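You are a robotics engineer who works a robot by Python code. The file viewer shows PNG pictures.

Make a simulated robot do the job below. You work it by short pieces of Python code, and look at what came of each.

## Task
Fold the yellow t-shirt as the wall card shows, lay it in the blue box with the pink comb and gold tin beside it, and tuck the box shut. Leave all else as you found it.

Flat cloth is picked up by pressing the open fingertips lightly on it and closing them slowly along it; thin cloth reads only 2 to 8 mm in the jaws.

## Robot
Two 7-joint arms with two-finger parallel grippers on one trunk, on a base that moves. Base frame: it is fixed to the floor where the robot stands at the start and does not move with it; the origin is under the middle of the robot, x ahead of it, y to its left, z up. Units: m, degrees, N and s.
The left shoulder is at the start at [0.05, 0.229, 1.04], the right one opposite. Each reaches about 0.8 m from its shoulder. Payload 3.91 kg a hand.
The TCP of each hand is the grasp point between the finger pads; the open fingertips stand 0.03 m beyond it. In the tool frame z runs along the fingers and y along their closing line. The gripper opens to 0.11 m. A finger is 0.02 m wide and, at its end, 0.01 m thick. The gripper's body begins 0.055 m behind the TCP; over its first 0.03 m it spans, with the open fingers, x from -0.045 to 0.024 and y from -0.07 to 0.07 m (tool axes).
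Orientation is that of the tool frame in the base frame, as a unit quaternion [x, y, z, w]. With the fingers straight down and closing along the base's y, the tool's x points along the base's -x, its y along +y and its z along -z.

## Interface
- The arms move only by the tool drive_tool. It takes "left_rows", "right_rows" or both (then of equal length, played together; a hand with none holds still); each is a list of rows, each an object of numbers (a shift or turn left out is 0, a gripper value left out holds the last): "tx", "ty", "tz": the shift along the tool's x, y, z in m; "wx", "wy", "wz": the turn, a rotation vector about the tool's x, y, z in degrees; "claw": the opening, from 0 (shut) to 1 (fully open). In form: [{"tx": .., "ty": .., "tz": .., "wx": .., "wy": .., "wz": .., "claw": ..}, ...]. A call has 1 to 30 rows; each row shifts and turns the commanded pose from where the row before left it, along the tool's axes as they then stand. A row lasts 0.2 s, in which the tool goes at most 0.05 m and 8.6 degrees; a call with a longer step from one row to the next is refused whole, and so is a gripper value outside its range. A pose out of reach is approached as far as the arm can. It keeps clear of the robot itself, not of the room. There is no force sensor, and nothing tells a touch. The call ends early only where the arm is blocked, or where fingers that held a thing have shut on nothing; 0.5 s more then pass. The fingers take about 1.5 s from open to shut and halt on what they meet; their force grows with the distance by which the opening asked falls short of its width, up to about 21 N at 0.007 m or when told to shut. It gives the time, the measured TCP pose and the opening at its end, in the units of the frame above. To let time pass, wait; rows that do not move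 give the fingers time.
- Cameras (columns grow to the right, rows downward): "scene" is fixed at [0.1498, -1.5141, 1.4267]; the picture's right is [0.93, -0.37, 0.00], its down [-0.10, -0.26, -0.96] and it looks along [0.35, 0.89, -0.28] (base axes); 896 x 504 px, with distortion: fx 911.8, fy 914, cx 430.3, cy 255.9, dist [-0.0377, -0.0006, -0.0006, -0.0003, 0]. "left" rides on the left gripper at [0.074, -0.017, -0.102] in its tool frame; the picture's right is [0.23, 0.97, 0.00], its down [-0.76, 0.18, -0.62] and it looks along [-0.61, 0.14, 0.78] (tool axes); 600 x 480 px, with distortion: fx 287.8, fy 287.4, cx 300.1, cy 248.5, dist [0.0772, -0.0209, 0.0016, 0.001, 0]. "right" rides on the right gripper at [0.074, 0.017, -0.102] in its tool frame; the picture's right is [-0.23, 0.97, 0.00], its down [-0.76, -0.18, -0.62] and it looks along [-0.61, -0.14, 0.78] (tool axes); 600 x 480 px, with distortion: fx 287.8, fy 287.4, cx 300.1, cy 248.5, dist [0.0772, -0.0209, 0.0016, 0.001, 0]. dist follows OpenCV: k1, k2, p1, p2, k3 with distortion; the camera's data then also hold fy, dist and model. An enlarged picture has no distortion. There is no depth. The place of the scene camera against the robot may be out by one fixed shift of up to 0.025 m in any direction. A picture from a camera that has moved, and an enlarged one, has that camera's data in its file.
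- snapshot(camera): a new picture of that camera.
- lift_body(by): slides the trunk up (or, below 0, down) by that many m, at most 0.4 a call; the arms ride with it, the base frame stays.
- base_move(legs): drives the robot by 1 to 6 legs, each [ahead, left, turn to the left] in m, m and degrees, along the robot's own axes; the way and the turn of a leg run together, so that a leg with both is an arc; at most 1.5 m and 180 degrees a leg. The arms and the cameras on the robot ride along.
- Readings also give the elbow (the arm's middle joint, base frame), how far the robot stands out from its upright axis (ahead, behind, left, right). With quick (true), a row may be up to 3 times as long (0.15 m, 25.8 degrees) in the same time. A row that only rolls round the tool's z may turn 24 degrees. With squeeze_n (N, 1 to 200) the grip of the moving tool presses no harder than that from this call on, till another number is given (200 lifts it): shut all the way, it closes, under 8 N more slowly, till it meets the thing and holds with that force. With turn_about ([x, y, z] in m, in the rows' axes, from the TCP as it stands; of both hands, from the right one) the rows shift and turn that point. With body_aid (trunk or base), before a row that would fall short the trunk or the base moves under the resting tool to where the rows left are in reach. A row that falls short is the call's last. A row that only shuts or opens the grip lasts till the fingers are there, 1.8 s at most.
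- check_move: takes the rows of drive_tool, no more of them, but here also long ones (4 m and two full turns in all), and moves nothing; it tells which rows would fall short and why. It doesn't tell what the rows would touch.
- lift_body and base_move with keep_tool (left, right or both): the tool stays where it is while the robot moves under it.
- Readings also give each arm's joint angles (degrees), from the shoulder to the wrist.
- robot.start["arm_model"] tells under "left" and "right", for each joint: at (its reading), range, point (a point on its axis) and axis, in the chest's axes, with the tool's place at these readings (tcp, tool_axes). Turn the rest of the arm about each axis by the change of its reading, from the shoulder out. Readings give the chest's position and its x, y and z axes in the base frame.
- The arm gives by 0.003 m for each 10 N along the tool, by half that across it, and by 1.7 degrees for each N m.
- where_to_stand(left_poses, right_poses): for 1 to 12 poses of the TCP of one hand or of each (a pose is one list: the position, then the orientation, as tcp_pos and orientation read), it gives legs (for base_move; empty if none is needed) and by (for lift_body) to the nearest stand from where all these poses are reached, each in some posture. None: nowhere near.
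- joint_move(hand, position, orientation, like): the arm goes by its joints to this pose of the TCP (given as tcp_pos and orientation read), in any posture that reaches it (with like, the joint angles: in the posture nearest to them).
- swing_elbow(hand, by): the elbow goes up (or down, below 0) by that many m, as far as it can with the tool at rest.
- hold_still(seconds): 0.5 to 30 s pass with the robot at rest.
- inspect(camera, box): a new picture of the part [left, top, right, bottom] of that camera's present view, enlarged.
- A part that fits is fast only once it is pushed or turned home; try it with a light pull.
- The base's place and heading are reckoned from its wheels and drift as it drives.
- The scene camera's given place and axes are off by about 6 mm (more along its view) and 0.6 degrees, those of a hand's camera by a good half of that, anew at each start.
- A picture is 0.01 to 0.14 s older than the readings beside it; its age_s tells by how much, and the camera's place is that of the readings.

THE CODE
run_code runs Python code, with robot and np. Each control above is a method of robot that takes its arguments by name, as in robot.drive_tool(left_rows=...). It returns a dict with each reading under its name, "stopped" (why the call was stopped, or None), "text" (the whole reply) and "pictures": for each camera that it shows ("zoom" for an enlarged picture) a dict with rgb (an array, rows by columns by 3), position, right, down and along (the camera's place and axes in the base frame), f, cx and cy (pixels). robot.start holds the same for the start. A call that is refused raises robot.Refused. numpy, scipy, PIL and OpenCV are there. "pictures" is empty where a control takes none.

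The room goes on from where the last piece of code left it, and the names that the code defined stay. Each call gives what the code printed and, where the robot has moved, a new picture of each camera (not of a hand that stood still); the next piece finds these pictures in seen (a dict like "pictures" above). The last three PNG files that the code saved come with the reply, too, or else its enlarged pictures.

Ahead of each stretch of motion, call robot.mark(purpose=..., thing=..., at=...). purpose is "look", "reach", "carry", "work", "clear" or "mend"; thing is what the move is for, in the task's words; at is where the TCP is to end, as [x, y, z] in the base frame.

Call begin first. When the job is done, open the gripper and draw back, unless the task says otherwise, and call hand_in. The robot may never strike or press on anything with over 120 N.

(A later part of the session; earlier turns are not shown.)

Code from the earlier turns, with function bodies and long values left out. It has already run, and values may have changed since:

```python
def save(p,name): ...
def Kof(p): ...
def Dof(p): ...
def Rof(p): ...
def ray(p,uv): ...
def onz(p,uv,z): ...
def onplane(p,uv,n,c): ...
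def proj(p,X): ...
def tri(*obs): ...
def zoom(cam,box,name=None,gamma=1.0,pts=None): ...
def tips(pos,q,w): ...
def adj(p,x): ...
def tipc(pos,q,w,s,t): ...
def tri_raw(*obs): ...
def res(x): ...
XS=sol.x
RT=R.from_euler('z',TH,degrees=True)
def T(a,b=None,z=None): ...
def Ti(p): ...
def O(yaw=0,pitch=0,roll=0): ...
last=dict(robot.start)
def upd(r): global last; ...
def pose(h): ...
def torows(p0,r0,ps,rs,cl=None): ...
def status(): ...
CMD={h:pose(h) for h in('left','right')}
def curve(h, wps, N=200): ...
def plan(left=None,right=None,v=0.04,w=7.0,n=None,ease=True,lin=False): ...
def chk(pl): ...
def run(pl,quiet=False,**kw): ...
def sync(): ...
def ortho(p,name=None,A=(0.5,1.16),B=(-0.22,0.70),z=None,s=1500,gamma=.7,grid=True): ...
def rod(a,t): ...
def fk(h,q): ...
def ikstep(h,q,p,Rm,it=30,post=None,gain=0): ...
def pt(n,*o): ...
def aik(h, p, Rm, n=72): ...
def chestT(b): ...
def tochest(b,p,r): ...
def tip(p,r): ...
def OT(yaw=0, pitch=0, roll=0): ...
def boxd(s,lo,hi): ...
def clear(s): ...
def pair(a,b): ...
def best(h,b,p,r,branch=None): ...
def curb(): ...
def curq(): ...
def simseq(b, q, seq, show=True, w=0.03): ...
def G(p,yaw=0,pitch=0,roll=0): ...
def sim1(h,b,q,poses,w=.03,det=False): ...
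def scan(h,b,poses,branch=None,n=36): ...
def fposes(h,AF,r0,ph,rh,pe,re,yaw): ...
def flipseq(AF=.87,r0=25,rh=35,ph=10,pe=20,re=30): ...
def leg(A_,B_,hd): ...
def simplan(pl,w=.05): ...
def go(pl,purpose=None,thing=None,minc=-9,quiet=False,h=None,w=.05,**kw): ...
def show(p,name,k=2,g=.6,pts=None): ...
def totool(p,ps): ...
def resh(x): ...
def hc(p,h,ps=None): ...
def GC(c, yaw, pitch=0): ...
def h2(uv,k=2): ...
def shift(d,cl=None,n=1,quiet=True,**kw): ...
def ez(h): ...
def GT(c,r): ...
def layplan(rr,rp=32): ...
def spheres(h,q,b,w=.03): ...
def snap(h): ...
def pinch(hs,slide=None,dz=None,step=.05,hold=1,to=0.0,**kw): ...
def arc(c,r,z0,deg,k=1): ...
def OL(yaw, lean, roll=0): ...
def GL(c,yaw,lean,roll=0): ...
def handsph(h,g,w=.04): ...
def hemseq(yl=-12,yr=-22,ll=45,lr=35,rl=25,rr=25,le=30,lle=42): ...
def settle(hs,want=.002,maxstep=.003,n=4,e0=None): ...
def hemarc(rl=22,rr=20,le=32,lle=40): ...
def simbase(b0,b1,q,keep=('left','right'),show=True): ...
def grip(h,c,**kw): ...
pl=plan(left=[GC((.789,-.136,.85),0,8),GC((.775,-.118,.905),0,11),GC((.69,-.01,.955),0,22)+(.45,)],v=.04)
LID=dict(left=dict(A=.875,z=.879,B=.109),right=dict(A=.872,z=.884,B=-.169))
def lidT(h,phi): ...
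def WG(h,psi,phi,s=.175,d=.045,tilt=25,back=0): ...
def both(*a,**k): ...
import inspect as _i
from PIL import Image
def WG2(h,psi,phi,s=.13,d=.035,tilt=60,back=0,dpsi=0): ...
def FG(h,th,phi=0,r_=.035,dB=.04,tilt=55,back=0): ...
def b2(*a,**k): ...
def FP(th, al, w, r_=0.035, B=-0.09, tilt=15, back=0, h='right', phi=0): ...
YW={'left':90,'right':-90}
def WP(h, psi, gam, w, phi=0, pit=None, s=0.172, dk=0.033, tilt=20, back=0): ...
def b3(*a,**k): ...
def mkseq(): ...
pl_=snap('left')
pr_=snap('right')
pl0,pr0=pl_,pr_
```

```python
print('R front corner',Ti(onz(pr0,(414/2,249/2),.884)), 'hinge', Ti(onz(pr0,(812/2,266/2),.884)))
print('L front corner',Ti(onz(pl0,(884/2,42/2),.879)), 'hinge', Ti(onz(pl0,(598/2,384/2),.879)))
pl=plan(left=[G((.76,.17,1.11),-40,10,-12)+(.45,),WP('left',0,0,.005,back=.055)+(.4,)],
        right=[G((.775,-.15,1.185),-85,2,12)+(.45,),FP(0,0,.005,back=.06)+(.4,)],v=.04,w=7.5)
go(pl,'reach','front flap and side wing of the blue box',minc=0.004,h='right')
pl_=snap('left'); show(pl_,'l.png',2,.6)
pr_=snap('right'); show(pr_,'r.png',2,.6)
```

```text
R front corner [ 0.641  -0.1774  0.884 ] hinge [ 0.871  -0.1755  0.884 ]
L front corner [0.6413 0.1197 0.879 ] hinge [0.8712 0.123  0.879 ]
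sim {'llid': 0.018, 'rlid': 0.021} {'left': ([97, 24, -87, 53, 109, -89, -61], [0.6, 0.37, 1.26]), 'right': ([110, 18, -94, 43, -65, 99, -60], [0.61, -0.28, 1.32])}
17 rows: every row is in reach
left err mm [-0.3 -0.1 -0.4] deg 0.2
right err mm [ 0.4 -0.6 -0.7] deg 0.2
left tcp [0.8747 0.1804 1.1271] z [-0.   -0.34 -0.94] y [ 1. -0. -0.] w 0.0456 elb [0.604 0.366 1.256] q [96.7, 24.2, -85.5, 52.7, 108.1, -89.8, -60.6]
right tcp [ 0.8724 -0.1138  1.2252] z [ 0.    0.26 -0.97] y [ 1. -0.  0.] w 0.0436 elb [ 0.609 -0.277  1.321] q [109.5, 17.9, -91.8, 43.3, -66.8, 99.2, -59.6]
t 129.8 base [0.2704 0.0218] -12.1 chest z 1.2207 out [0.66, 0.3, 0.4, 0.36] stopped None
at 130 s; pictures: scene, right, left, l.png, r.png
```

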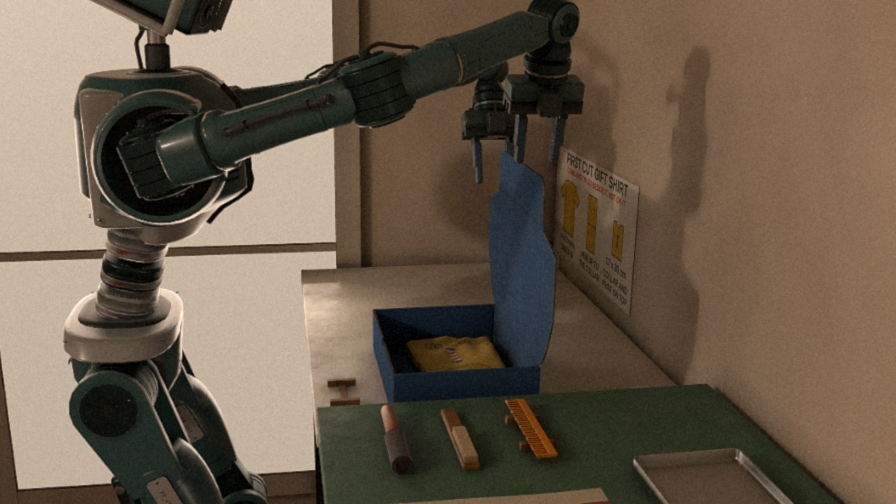

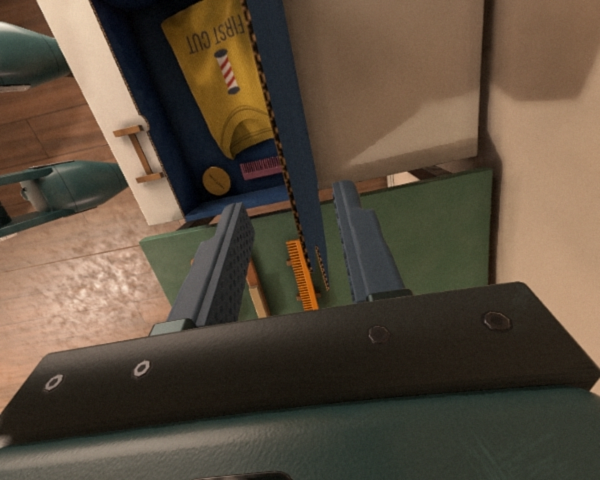

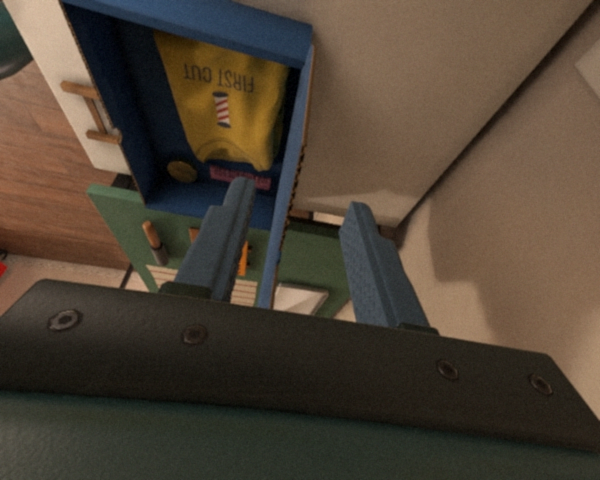

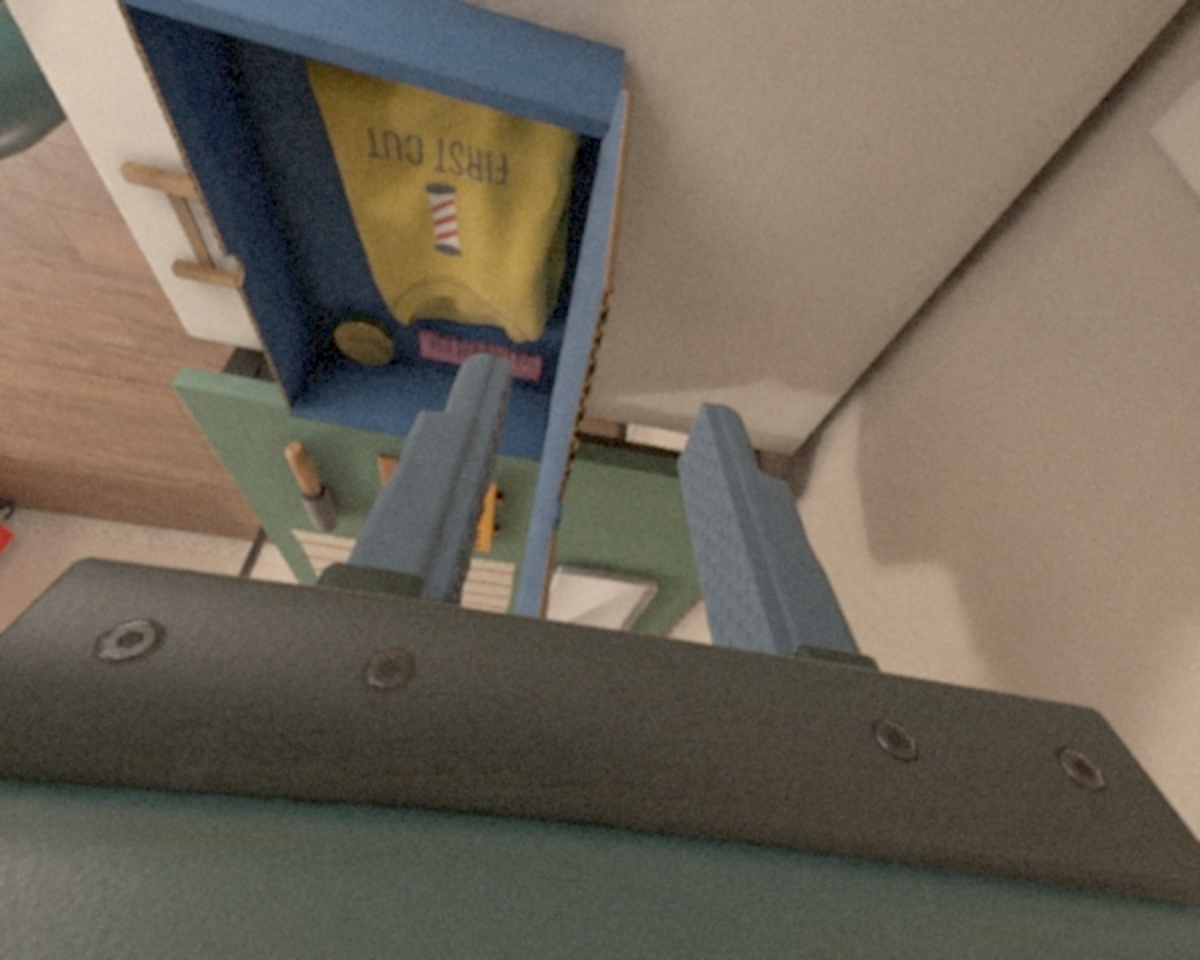

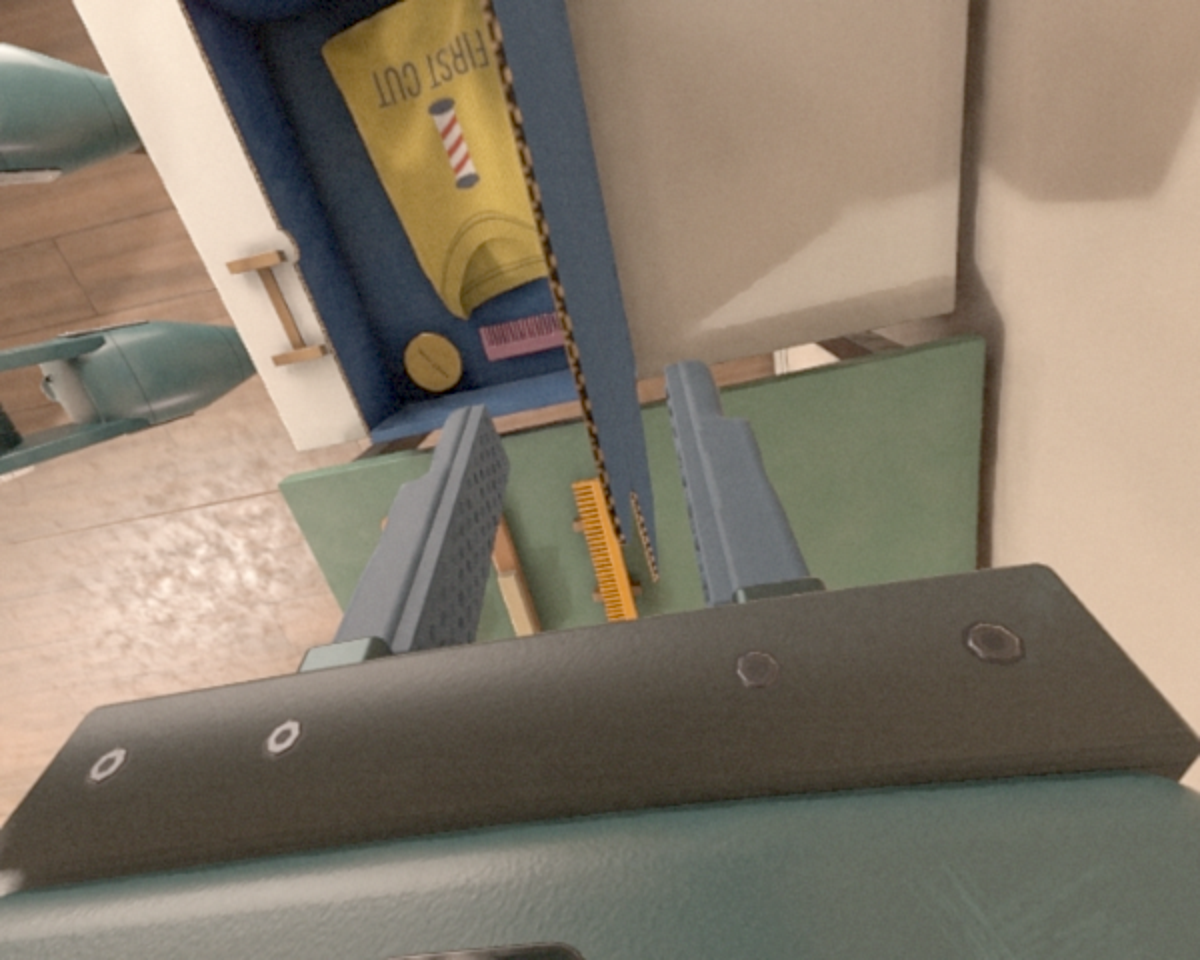

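```python
pl1,pr1=pl_,pr_
for nm,a,b in [('outer top',(1000,522),(656,580)),('crease top',(1176,355),(634,492)),('front corner',(414,249),(371,443))]:
    X,e=tri((pr0,np.array(a)/2-.25),(pr1,np.array(b)/2-.25)); print(nm,Ti(X).round(4),e)
for uv in [(490,10),(545,250),(620,535)]: print('flap top',Ti(onz(pr1,np.array(uv)/2-.25,1.172)).round(4))
for uv in [(610,292),(585,400),(560,505)]: print('left wing top',Ti(onz(pl1,np.array(uv)/2-.25,1.085)).round(4))
print('L hinge',Ti(onz(pl1,np.array((622,135))/2-.25,.879)).round(4),'L inner back',Ti(onz(pl1,np.array((603,138))/2-.25,.879)).round(4))
print(Ti(np.array(pl1['position'])),Ti(np.array(pr1['position'])))
nA=RT.apply([1,0,0])
for uv in [(598,384),(630,430),(655,485),(664,530),(664,630),(583,420),(565,620)]:
    print(uv,Ti(onplane(pl0,np.array(uv)/2-.25,nA,.869)).round(4))
for uv in [(812,266),(815,310),(835,375),(858,420),(1000,522),(1176,355),(900,275),(1040,318)]:
    print('R',uv,Ti(onplane(pr0,np.array(uv)/2-.25,nA,.871)).round(4))
z=zoom('scene',[440,120,620,400],'z1.png',.7)
```

```text
outer top [ 0.8703 -0.2347  1.0768] [0.0012, 0.0012]
crease top [ 0.8714 -0.1701  1.1021] [0.0001, 0.0001]
front corner [ 0.6402 -0.176   0.883 ] [0.0014, 0.0014]
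flap top [ 0.8693 -0.0152  1.172 ]
flap top [ 0.8686 -0.0657  1.172 ]
flap top [ 0.8704 -0.1547  1.172 ]
left wing top [0.8705 0.195  1.085 ]
left wing top [0.8723 0.1574 1.085 ]
left wing top [0.875  0.0973 1.085 ]
L hinge [0.8786 0.1253 0.879 ] L inner back [0.8695 0.1215 0.879 ]
[0.8574 0.2817 1.1944] [ 0.8942 -0.0683  1.3416]
(598, 384) [0.869  0.1216 0.8809]
(630, 430) [0.869  0.1501 0.9085]
(655, 485) [0.869  0.1728 0.9451]
(664, 530) [0.869  0.1814 0.9768]
(664, 630) [0.869  0.1838 1.0435]
(583, 420) [0.869  0.1137 0.9163]
(565, 620) [0.869  0.1184 1.0529]
R (812, 266) [ 0.871  -0.1753  0.8832]
R (815, 310) [ 0.871  -0.1971  0.9006]
R (835, 375) [ 0.871  -0.2234  0.9424]
R (858, 420) [ 0.871  -0.2367  0.9759]
R (1000, 522) [ 0.871  -0.2362  1.0767]
R (1176, 355) [ 0.871  -0.1701  1.1025]
R (900, 275) [ 0.871  -0.168   0.9738]
R (1040, 318) [ 0.871  -0.17    1.0572]
at 130 s; pictures: z1.png
```

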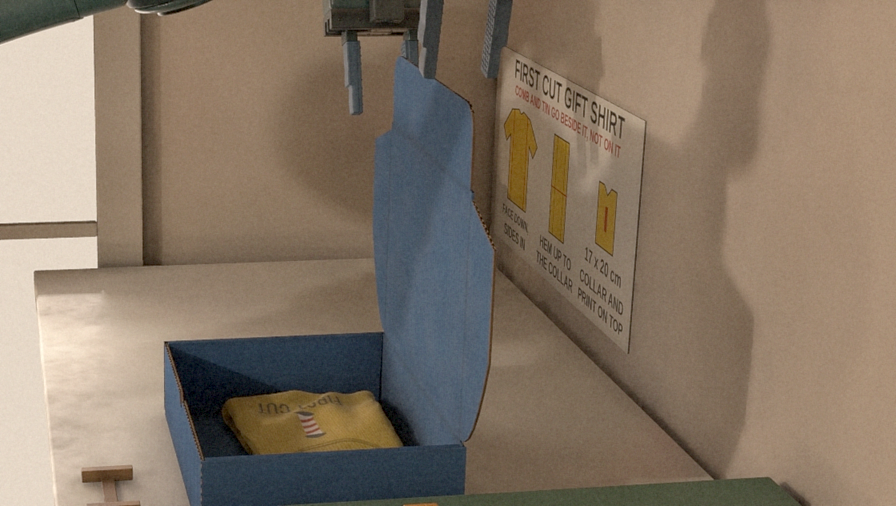

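```python
LID['left'].update(A=.873,B=.117); LID['right'].update(A=.8705,B=-.169,z=.883)
X,e=tri((pr0,np.array((510,160))/2-.25),(pr1,np.array((433,363))/2-.25)); print('tin centre',Ti(X).round(4),e)
zt=X[2]
for uv in [(515,210),(467,160),(553,160),(508,110)]: print('tin',Ti(onz(pr0,np.array(uv)/2-.25,zt)).round(4))
for uv in [(432,222),(600,228),(765,237)]: print('floor corner',Ti(onz(pr0,np.array(uv)/2-.25,.807)).round(4))
for uv in [(588,186),(750,196)]: print('comb',Ti(onz(pr0,np.array(uv)/2-.25,.812)).round(4))
a=pr0['rgb'][30:150,190:420]; Image.fromarray((255*(a/255.)**.5).astype(np.uint8)).resize((230*5,120*5),Image.BICUBIC).save('c.png')
```

```text
tin centre [ 0.6912 -0.1298  0.8203] [0.0013, 0.0013]
tin [ 0.6942 -0.1578  0.8203]
tin [ 0.6657 -0.1329  0.8203]
tin [ 0.718  -0.1293  0.8203]
tin [ 0.6911 -0.1063  0.8203]
floor corner [ 0.6398 -0.169   0.807 ]
floor corner [ 0.7509 -0.1659  0.807 ]
floor corner [ 0.8673 -0.1662  0.807 ]
comb [ 0.7411 -0.1418  0.812 ]
comb [ 0.8498 -0.1419  0.812 ]
at 130 s; pictures: c.png
```

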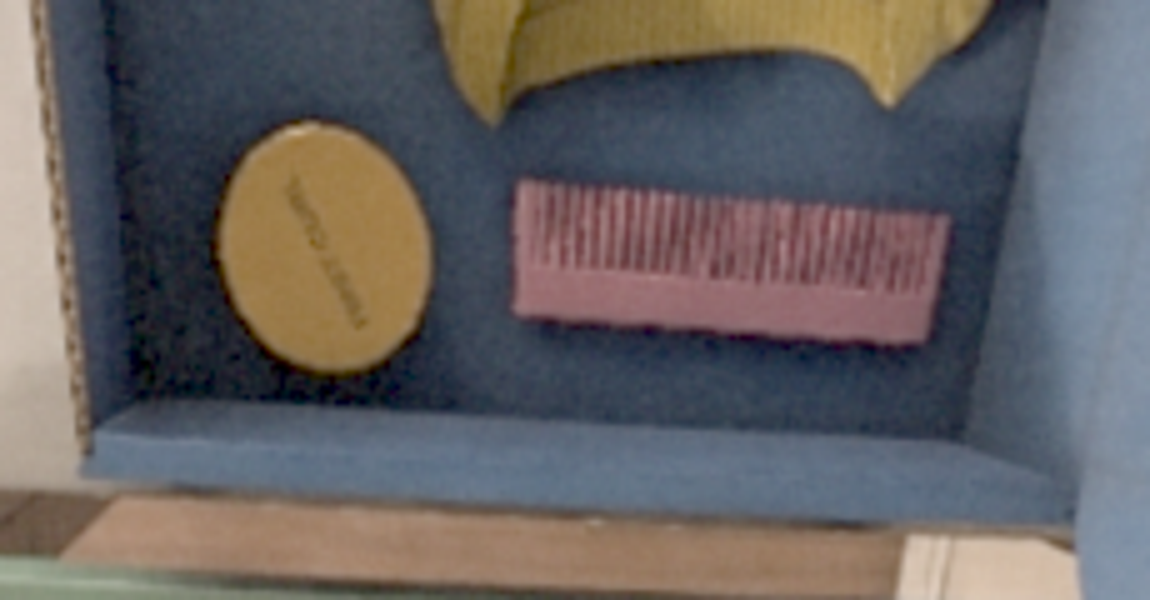

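```python
pl=plan(left=[WP('left',0,0,.005)+(.27,)],right=[FP(0,0,.005)+(.2,)],v=.025)
go(pl,'reach','front flap of the blue box',h='right',quiet=True)
robot.mark(purpose='work',thing='front flap of the blue box',at=T(*FP(55,60,.005)[0]).tolist())
grip('right',.045,squeeze_n=14)
pr_=snap('right'); show(pr_,'r.png',2,.6)
if last['right_gripper_width']<.008:
    pl=plan(right=[FP(t,t+min(5,t/3),.005) for t in (11,22,33,44,55)],v=.025,w=6)
    go(pl,'work','front flap of the blue box')
z=zoom('scene',[380,90,620,400],'z1.png',.7)
pr_=snap('right'); show(pr_,'r2.png',2,.6)
```

```text
sim {'llid': 0.014, 'rlid': 0.011} {'left': ([92, 25, -87, 56, 106, -84, -60], [0.61, 0.37, 1.23]), 'right': ([105, 20, -93, 52, -68, 92, -56], [0.61, -0.29, 1.29])}
5 rows: every row is in reach
left err mm [ 0.3 -0.2 -0.6] deg 0.1
right err mm [-0.4 -0.5 -0.7] deg 0.1
right width 0.0052 None
sim {'llid': 0.015, 'rlid': -0.01} {'right': ([104, 48, -105, 120, -144, 54, -3], [0.54, -0.42, 1.27])}
12 rows: every row is in reach
right err mm [-0.7 -0.  -0.5] deg 0.7
left tcp [0.8733 0.1696 1.0755] z [ 0.   -0.34 -0.94] y [ 1. -0.  0.] w 0.0296 elb [0.606 0.368 1.23 ] q [91.6, 24.7, -85.9, 55.8, 105.8, -84.5, -59.8]
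right tcp [ 0.8162 -0.0978  1.1369] z [ 0.83  0.26 -0.49] y [ 0.51 -0.    0.86] w 0.0076 elb [ 0.542 -0.421  1.265] q [102.8, 48.7, -102.8, 120.0, -143.0, 55.2, -4.2]
t 135.0 base [0.2704 0.0218] -12.1 chest z 1.2205 out [0.66, 0.3, 0.4, 0.51] stopped None
at 135 s; pictures: scene, right, left, r.png, z1.png, r2.png
```

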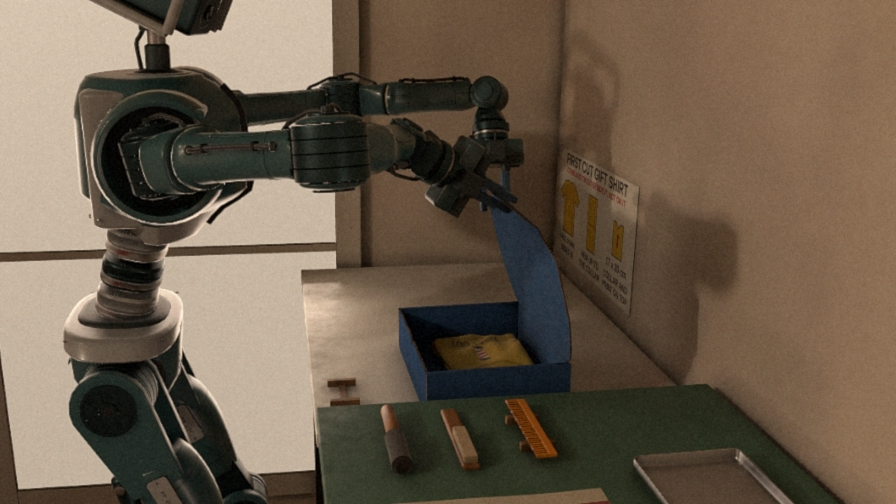

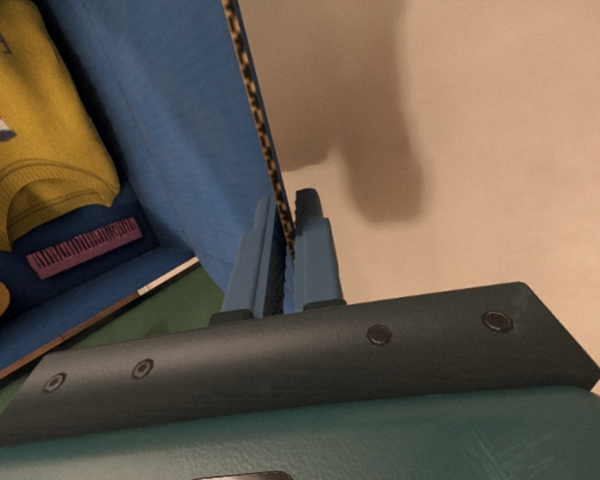

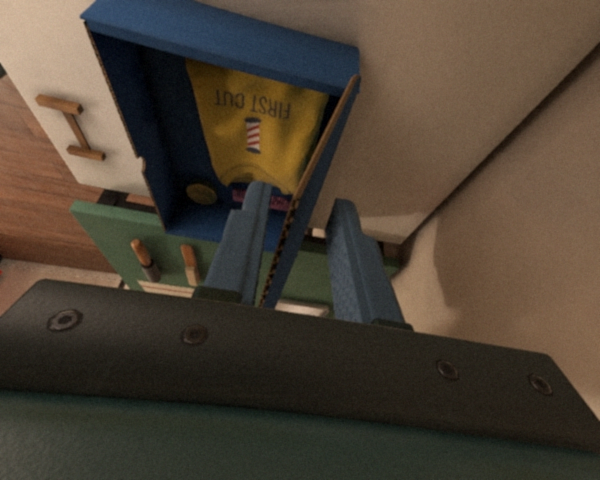

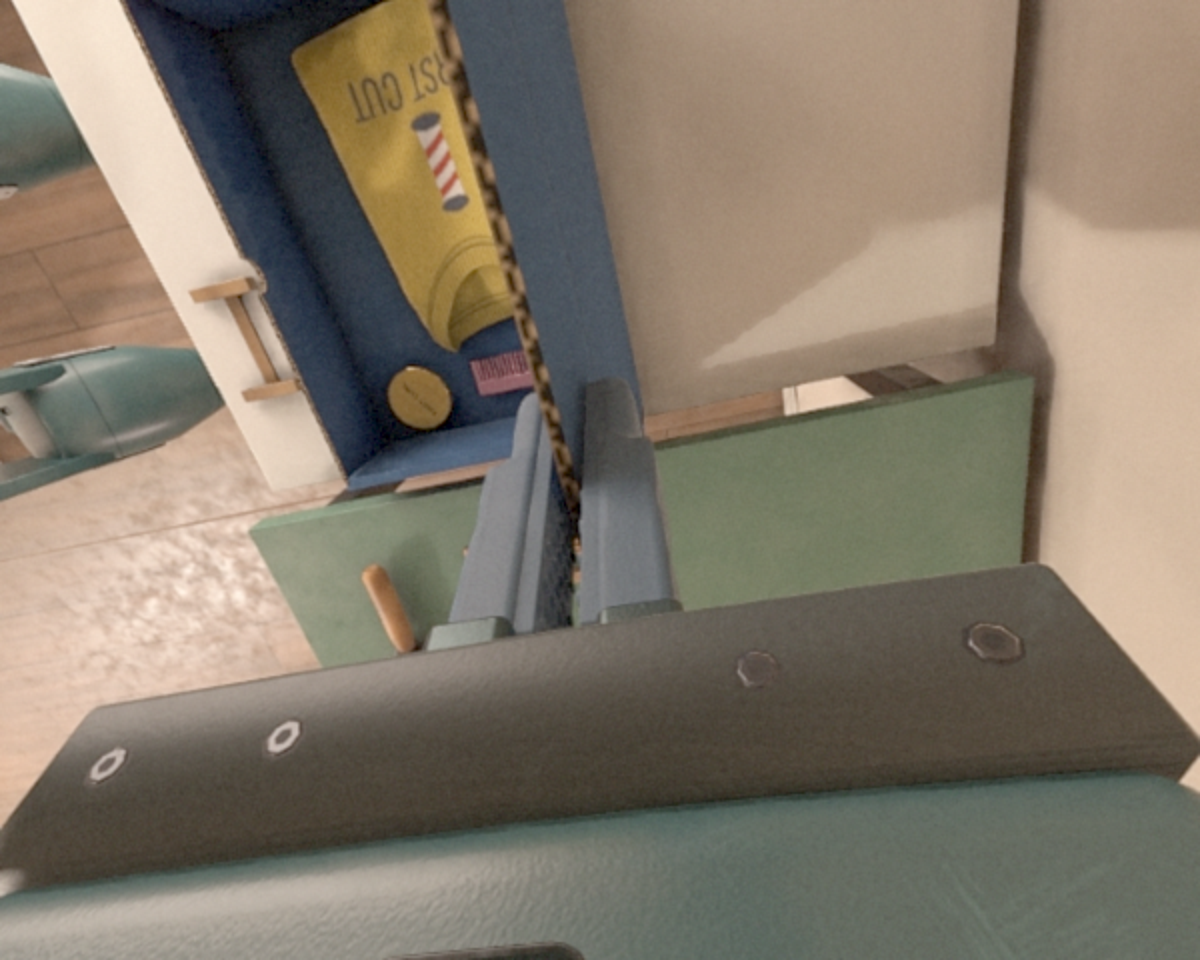

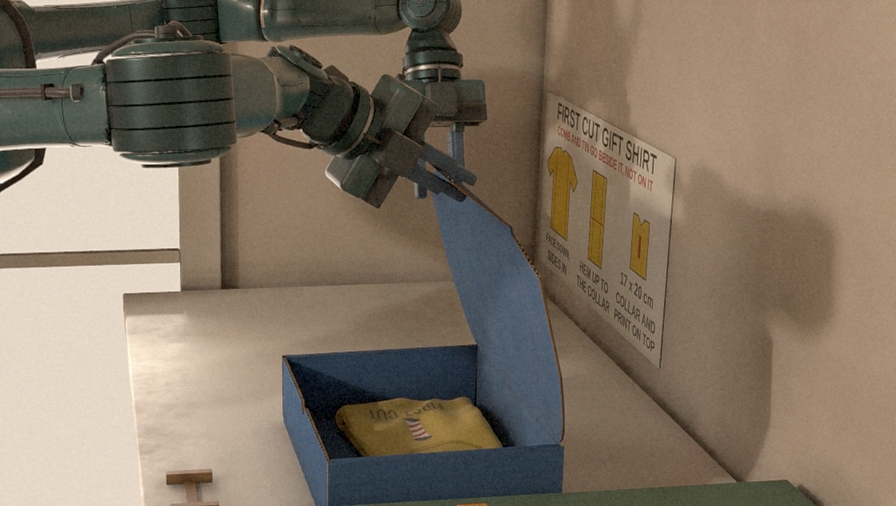

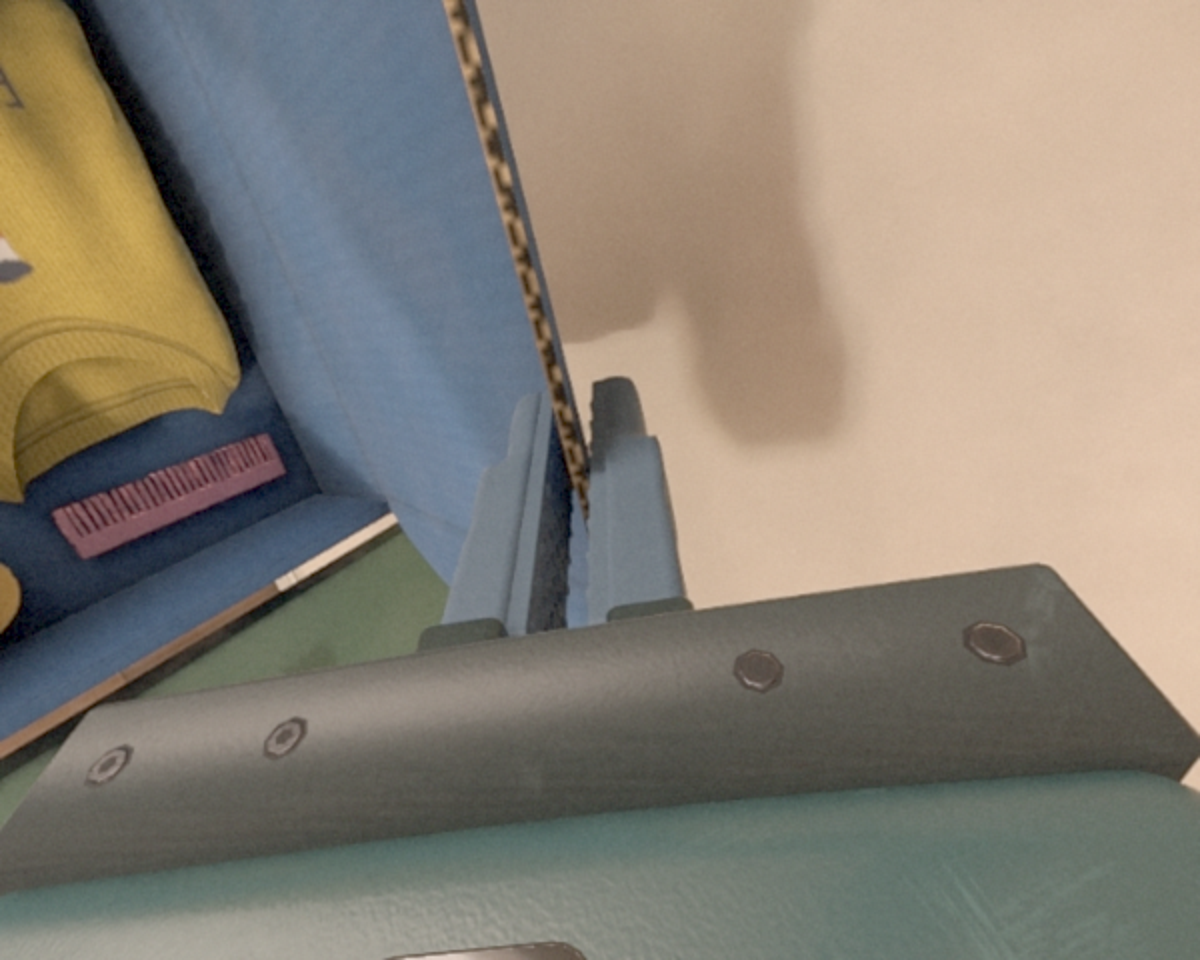

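```python
pl2=snap('left'); show(pl2,'l.png',2,.6); pr2=pr_
zs=adj(zoom('scene',[380,170,620,400],'z1.png',.7),XS)
print(zs['rgb'].shape)
for nm,uv in [('front left',(84,19)),('back left',(358,47))]: print(nm,Ti(onz(pl2,uv,.879)).round(4))
print('front right',Ti(onz(pl2,(166,236),.879)).round(4))
print('R hinge',Ti(onz(pr2,(396/2,513/2),.883)).round(4))
```

```text
(506, 896, 3)
front left [0.6946 0.1247 0.879 ]
back left [0.907  0.1636 0.879 ]
front right [ 0.7033 -0.1889  0.879 ]
R hinge [ 0.9199 -0.1793  0.883 ]
at 135 s; pictures: l.png, z1.png
```

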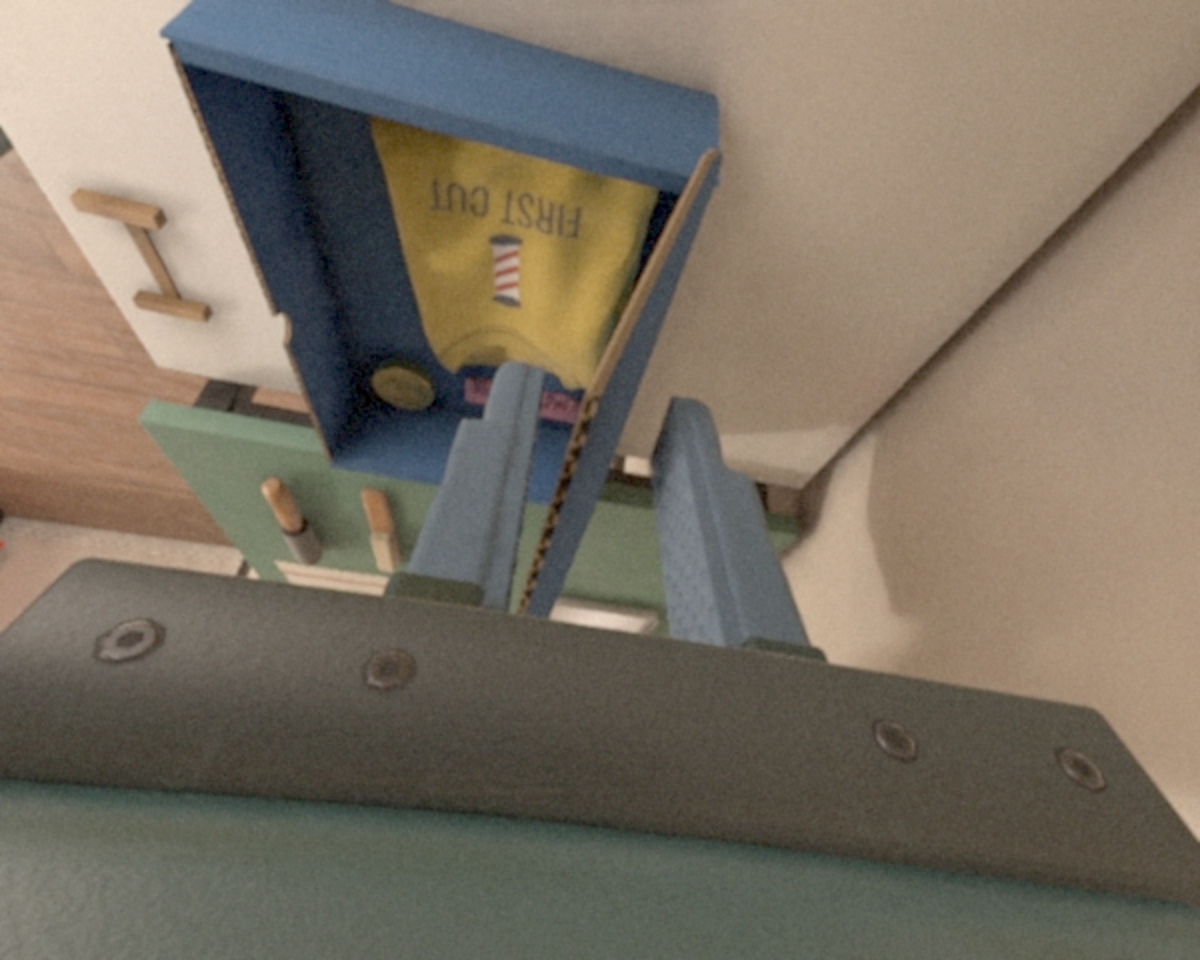

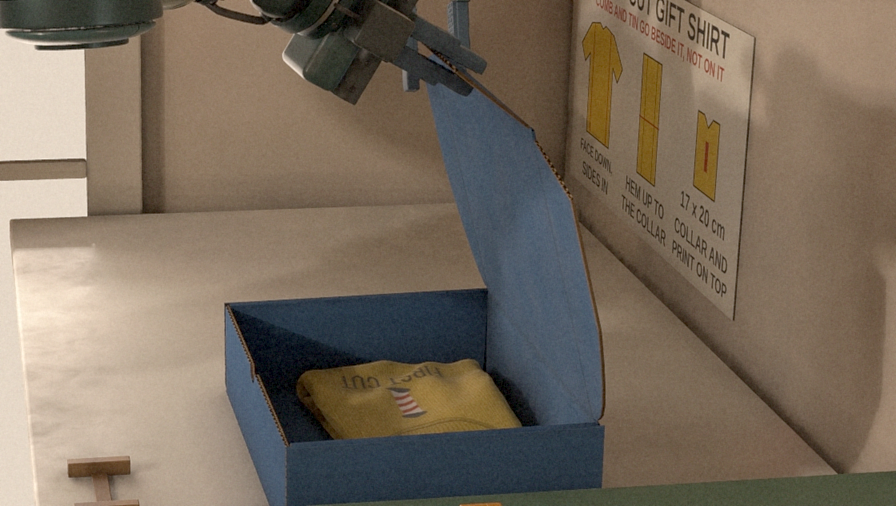

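```python
robot.mark(purpose='work',thing='lid of the blue box (steady it by its wing)',at=CMD['left'][0].tolist())
pinch(['left'],step=.05,hold=3,to=.01,squeeze_n=16)
pl2=snap('left'); show(pl2,'l.png',2,.6)
zs=adj(zoom('scene',[380,170,620,400],'z1.png',.7),XS)
```

```text
left err mm [ 0.  -0.5 -0.1] deg 0.7
left tcp [0.873  0.1691 1.0757] z [ 0.01 -0.34 -0.94] y [ 1.   -0.01  0.01] w 0.0068 elb [0.604 0.37  1.23 ] q [91.6, 25.0, -85.8, 56.6, 105.6, -84.1, -59.9]
right tcp [ 0.8169 -0.0978  1.1373] z [ 0.83  0.26 -0.49] y [ 0.51 -0.    0.86] w 0.0068 elb [ 0.541 -0.422  1.264] q [102.6, 48.8, -102.7, 119.9, -143.4, 55.0, -4.0]
t 137.3 base [0.2704 0.0218] -12.1 chest z 1.2205 out [0.66, 0.3, 0.4, 0.51] stopped None
at 137 s; pictures: scene, left, l.png, z1.png
```

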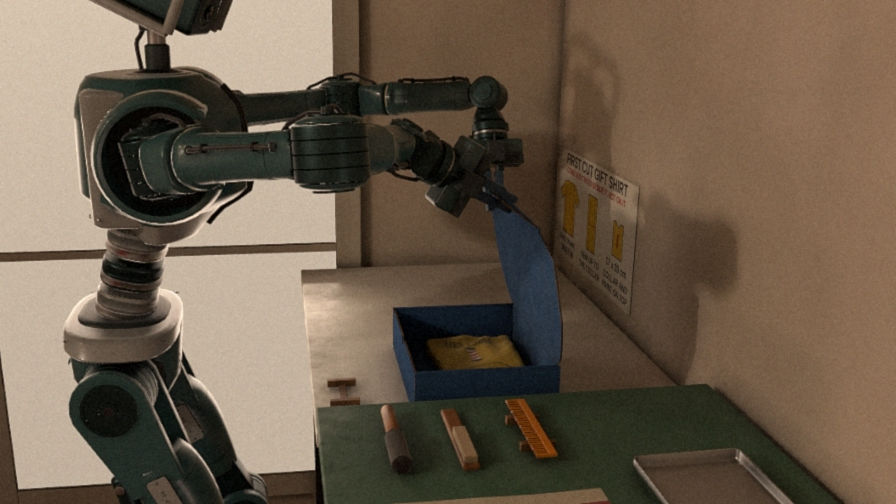

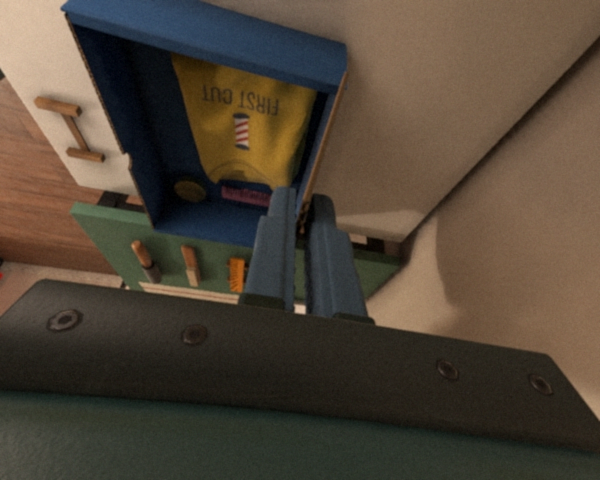

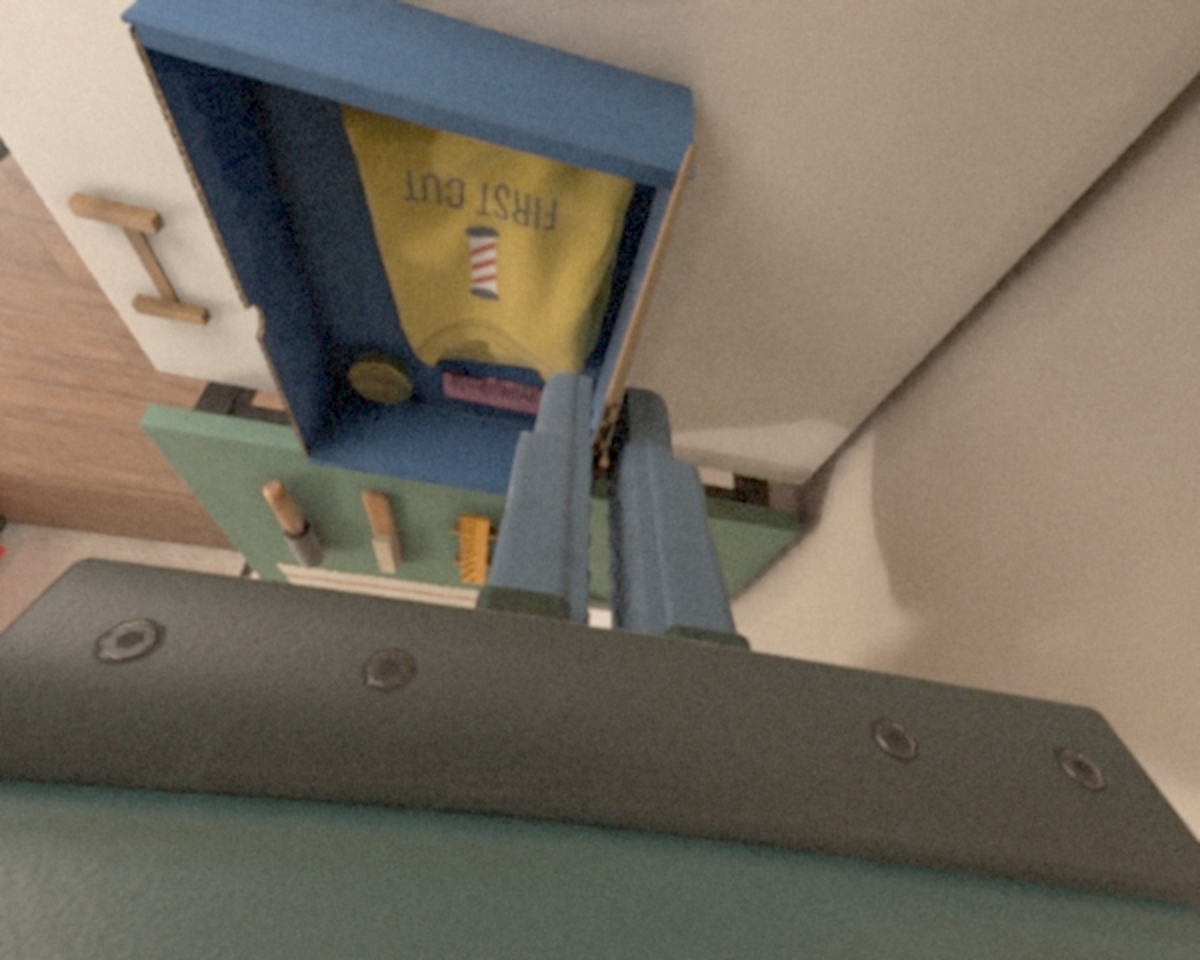

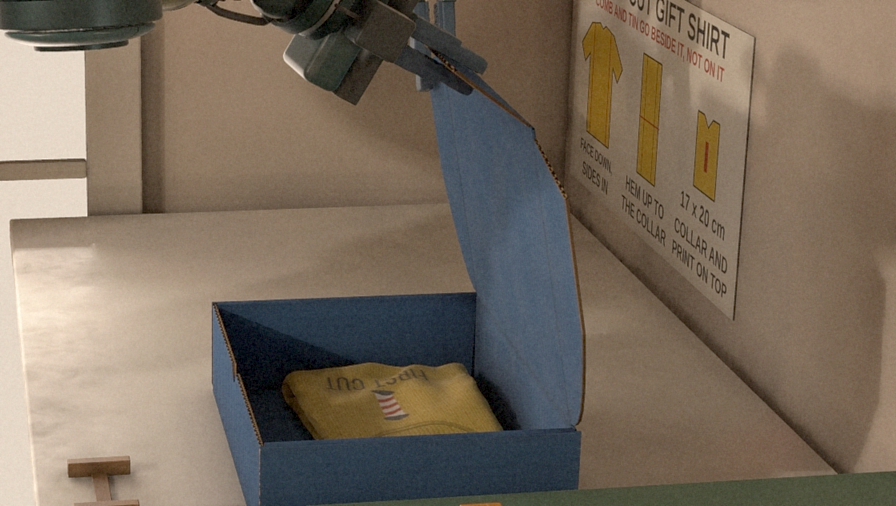

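```python
print('front left',Ti(onz(pl2,(131/2,22/2),.879)).round(4),'front right',Ti(onz(pl2,(308/2,458/2),.879)).round(4))
print('ref (before): front right',Ti(onz(pl1,(291/2,412/2),.879)).round(4))
for nm,uv in [('FL',(213,303)),('BL',(476,293)),('FR',(260,444)),('BR',(580,430))]: print(nm,Ti(onz(zs,uv,.881)).round(4))
L0={h:dict(LID[h]) for h in LID}
def setlid(dA): 
    for h in LID: LID[h]['A']=L0[h]['A']+dA
setlid(.028)
seq=[('a',dict(left=WP('left',0,0,.005),right=FP(68,72,.005,tilt=22)))]+[('f%d'%t,dict(right=FP(t,a,w,tilt=22))) for t,a,w in ((90,66,.025),(120,60,.045))]+[('out',dict(right=FP(85,50,.045,back=.07))),
     ('hov2',dict(right=WP('right',0,0,.005,back=.06))),('in',b3(0,0,.005))]+[('w%d'%t,b3(t,g,w)) for t,g,w in ((25,32,.005),(50,57,.005),(75,35,.04),(97,0,.04))]+[('l%d'%t,b3(100,0,.04,phi=t,pit=t*.45)) for t in (28,57)]
simseq(curb(),curq(),seq)
```

```text
front left [0.6849 0.1283 0.879 ] front right [ 0.6872 -0.1697  0.879 ]
ref (before): front right [ 0.6548 -0.1753  0.879 ]
FL [0.6826 0.1194 0.881 ]
BL [0.9058 0.1126 0.881 ]
FR [ 0.6783 -0.1763  0.881 ]
BR [ 0.9049 -0.1852  0.881 ]
a {'llid': -0.01, 'rlid': -0.002} {}
     left [ 92  18 -86  41 106 -87 -67] elb [0.62 0.33 1.23]
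     right [  80   52  -86  117 -164   44  -10] elb [ 0.53 -0.44  1.19]
f90 {'llid': -0.01, 'rlid': 0.001} {}
     right [  81   53  -88  117 -157   45  -11] elb [ 0.53 -0.44  1.19]
f120 {'llid': -0.01, 'rlid': 0.004} {}
     right [  82   52  -90  115 -150   44  -14] elb [ 0.53 -0.43  1.19]
out {'llid': -0.01, 'rlid': 0.017} {}
     right [  97   54  -87  125 -125   65  -17] elb [ 0.52 -0.44  1.24]
hov2 {'llid': -0.01, 'rlid': -0.002} {}
     right [ 98  28 -87  36 -71  97 -79] elb [ 0.6  -0.33  1.26]
in {'llid': -0.01, 'rlid': -0.01} {}
     left [ 92  18 -86  41 106 -87 -67] elb [0.62 0.33 1.23]
     right [ 93  30 -87  43 -72  90 -76] elb [ 0.6  -0.34  1.24]
w25 {'llid': -0.01, 'rlid': -0.01} {}
     left [ 94  29 -90  68  99 -74 -20] elb [0.6  0.39 1.24]
     right [ 95  42 -91  70 -78  76 -30] elb [ 0.57 -0.4   1.24]
w50 {'llid': -0.01, 'rlid': -0.01} {}
     left [ 97  30 -95  80  90 -71  16] elb [0.59 0.4  1.25]
     right [ 98  45 -95  83 -87  71   6] elb [ 0.56 -0.41  1.25]
w75 {'llid': -0.01, 'rlid': -0.009} {}
     left [ 95  31 -92  80  96 -72  -7] elb [0.59 0.4  1.24]
     right [ 96  46 -92  83 -80  73 -17] elb [ 0.56 -0.41  1.24]
w97 {'llid': -0.007, 'rlid': -0.004} {}
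     left [ 92  26 -87  66 106 -82 -51] elb [0.6  0.37 1.23]
     right [ 93  40 -89  69 -72  84 -60] elb [ 0.58 -0.38  1.24]
l28 {'llid': 0.008, 'rlid': 0.01} {}
     left [ 90  42 -92 102  89 -65 -32] elb [0.56 0.45 1.22]
     right [ 90  58 -91 105 -85  66 -46] elb [ 0.51 -0.46  1.22]
l57 {'lbox': 0.041, 'rbox': 0.045} {}
     left [  81   48 -100  121   54  -53  -12] elb [0.53 0.47 1.18]
     right [  79   69  -98  123 -115   47  -32] elb [ 0.45 -0.48  1.19]
at 137 s; pictures: none, as the robot has not moved
```

```python
def direct(**hs):
    pl={}
    for h,(gs,cl) in hs.items():
        ps=[T(*g[0]) for g in gs]; rs=[g[1] for g in gs]; pl[h]=(torows(*CMD[h],ps,rs,cl),ps,rs)
    return pl
th=[56,58,61,65,70,77,85,93,101,109,116,120]
al=[61,62.5,64,65,65,64,63,62,61,60,59,58]
dAs=[.004,.012,.021,.027,.03]+[.03]*7
ws=[.005,.005,.005,.006,.011,.018,.025,.031,.037,.042,.046,.048]
gl=[];gr=[]
for t,a,d,w_,tl in zip(th,al,dAs,ws,np.linspace(15.5,20,12)):
    setlid(d); gl.append(WP('left',0,0,.005)); gr.append(FP(t,a,w_,tilt=tl))
cl=[None]*4+[w_/.11 for w_ in ws[3:-1]]; cl[-1]=ws[-1]/.11; cl[4]=.009/.11
pl=direct(left=(gl,[None]*12),right=(gr,cl))
go(pl,'work','front flap of the blue box',h='right')
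pr_=snap('right'); show(pr_,'r.png',2,.6)
zs=adj(zoom('scene',[380,170,620,400],'z1.png',.7),XS)
```

```text
sim {'llid': -0.01, 'rlid': -0.009} {'left': ([92, 17, -86, 40, 106, -87, -68], [0.62, 0.33, 1.23]), 'right': ([96, 49, -105, 115, -150, 43, -4], [0.54, -0.42, 1.24])}
12 rows: every row is in reach
left err mm [-0.2 -0.7  3. ] deg 0.8
right err mm [-0.6  0.2  6.8] deg 1.4
left tcp [0.9028 0.1689 1.0788] z [ 0.01 -0.35 -0.94] y [1.   0.   0.01] w 0.0028 elb [0.617 0.33  1.232] q [91.7, 17.2, -85.0, 40.4, 105.4, -86.4, -67.5]
right tcp [ 0.8317 -0.1     1.0891] z [ 0.81  0.34 -0.48] y [ 0.51 -0.    0.86] w 0.05 elb [ 0.541 -0.427  1.236] q [95.4, 49.9, -104.6, 115.2, -151.0, 43.5, -3.3]
t 140.1 base [0.2704 0.0218] -12.1 chest z 1.2208 out [0.69, 0.3, 0.36, 0.52] stopped None
at 140 s; pictures: scene, right, left, r.png, z1.png
```

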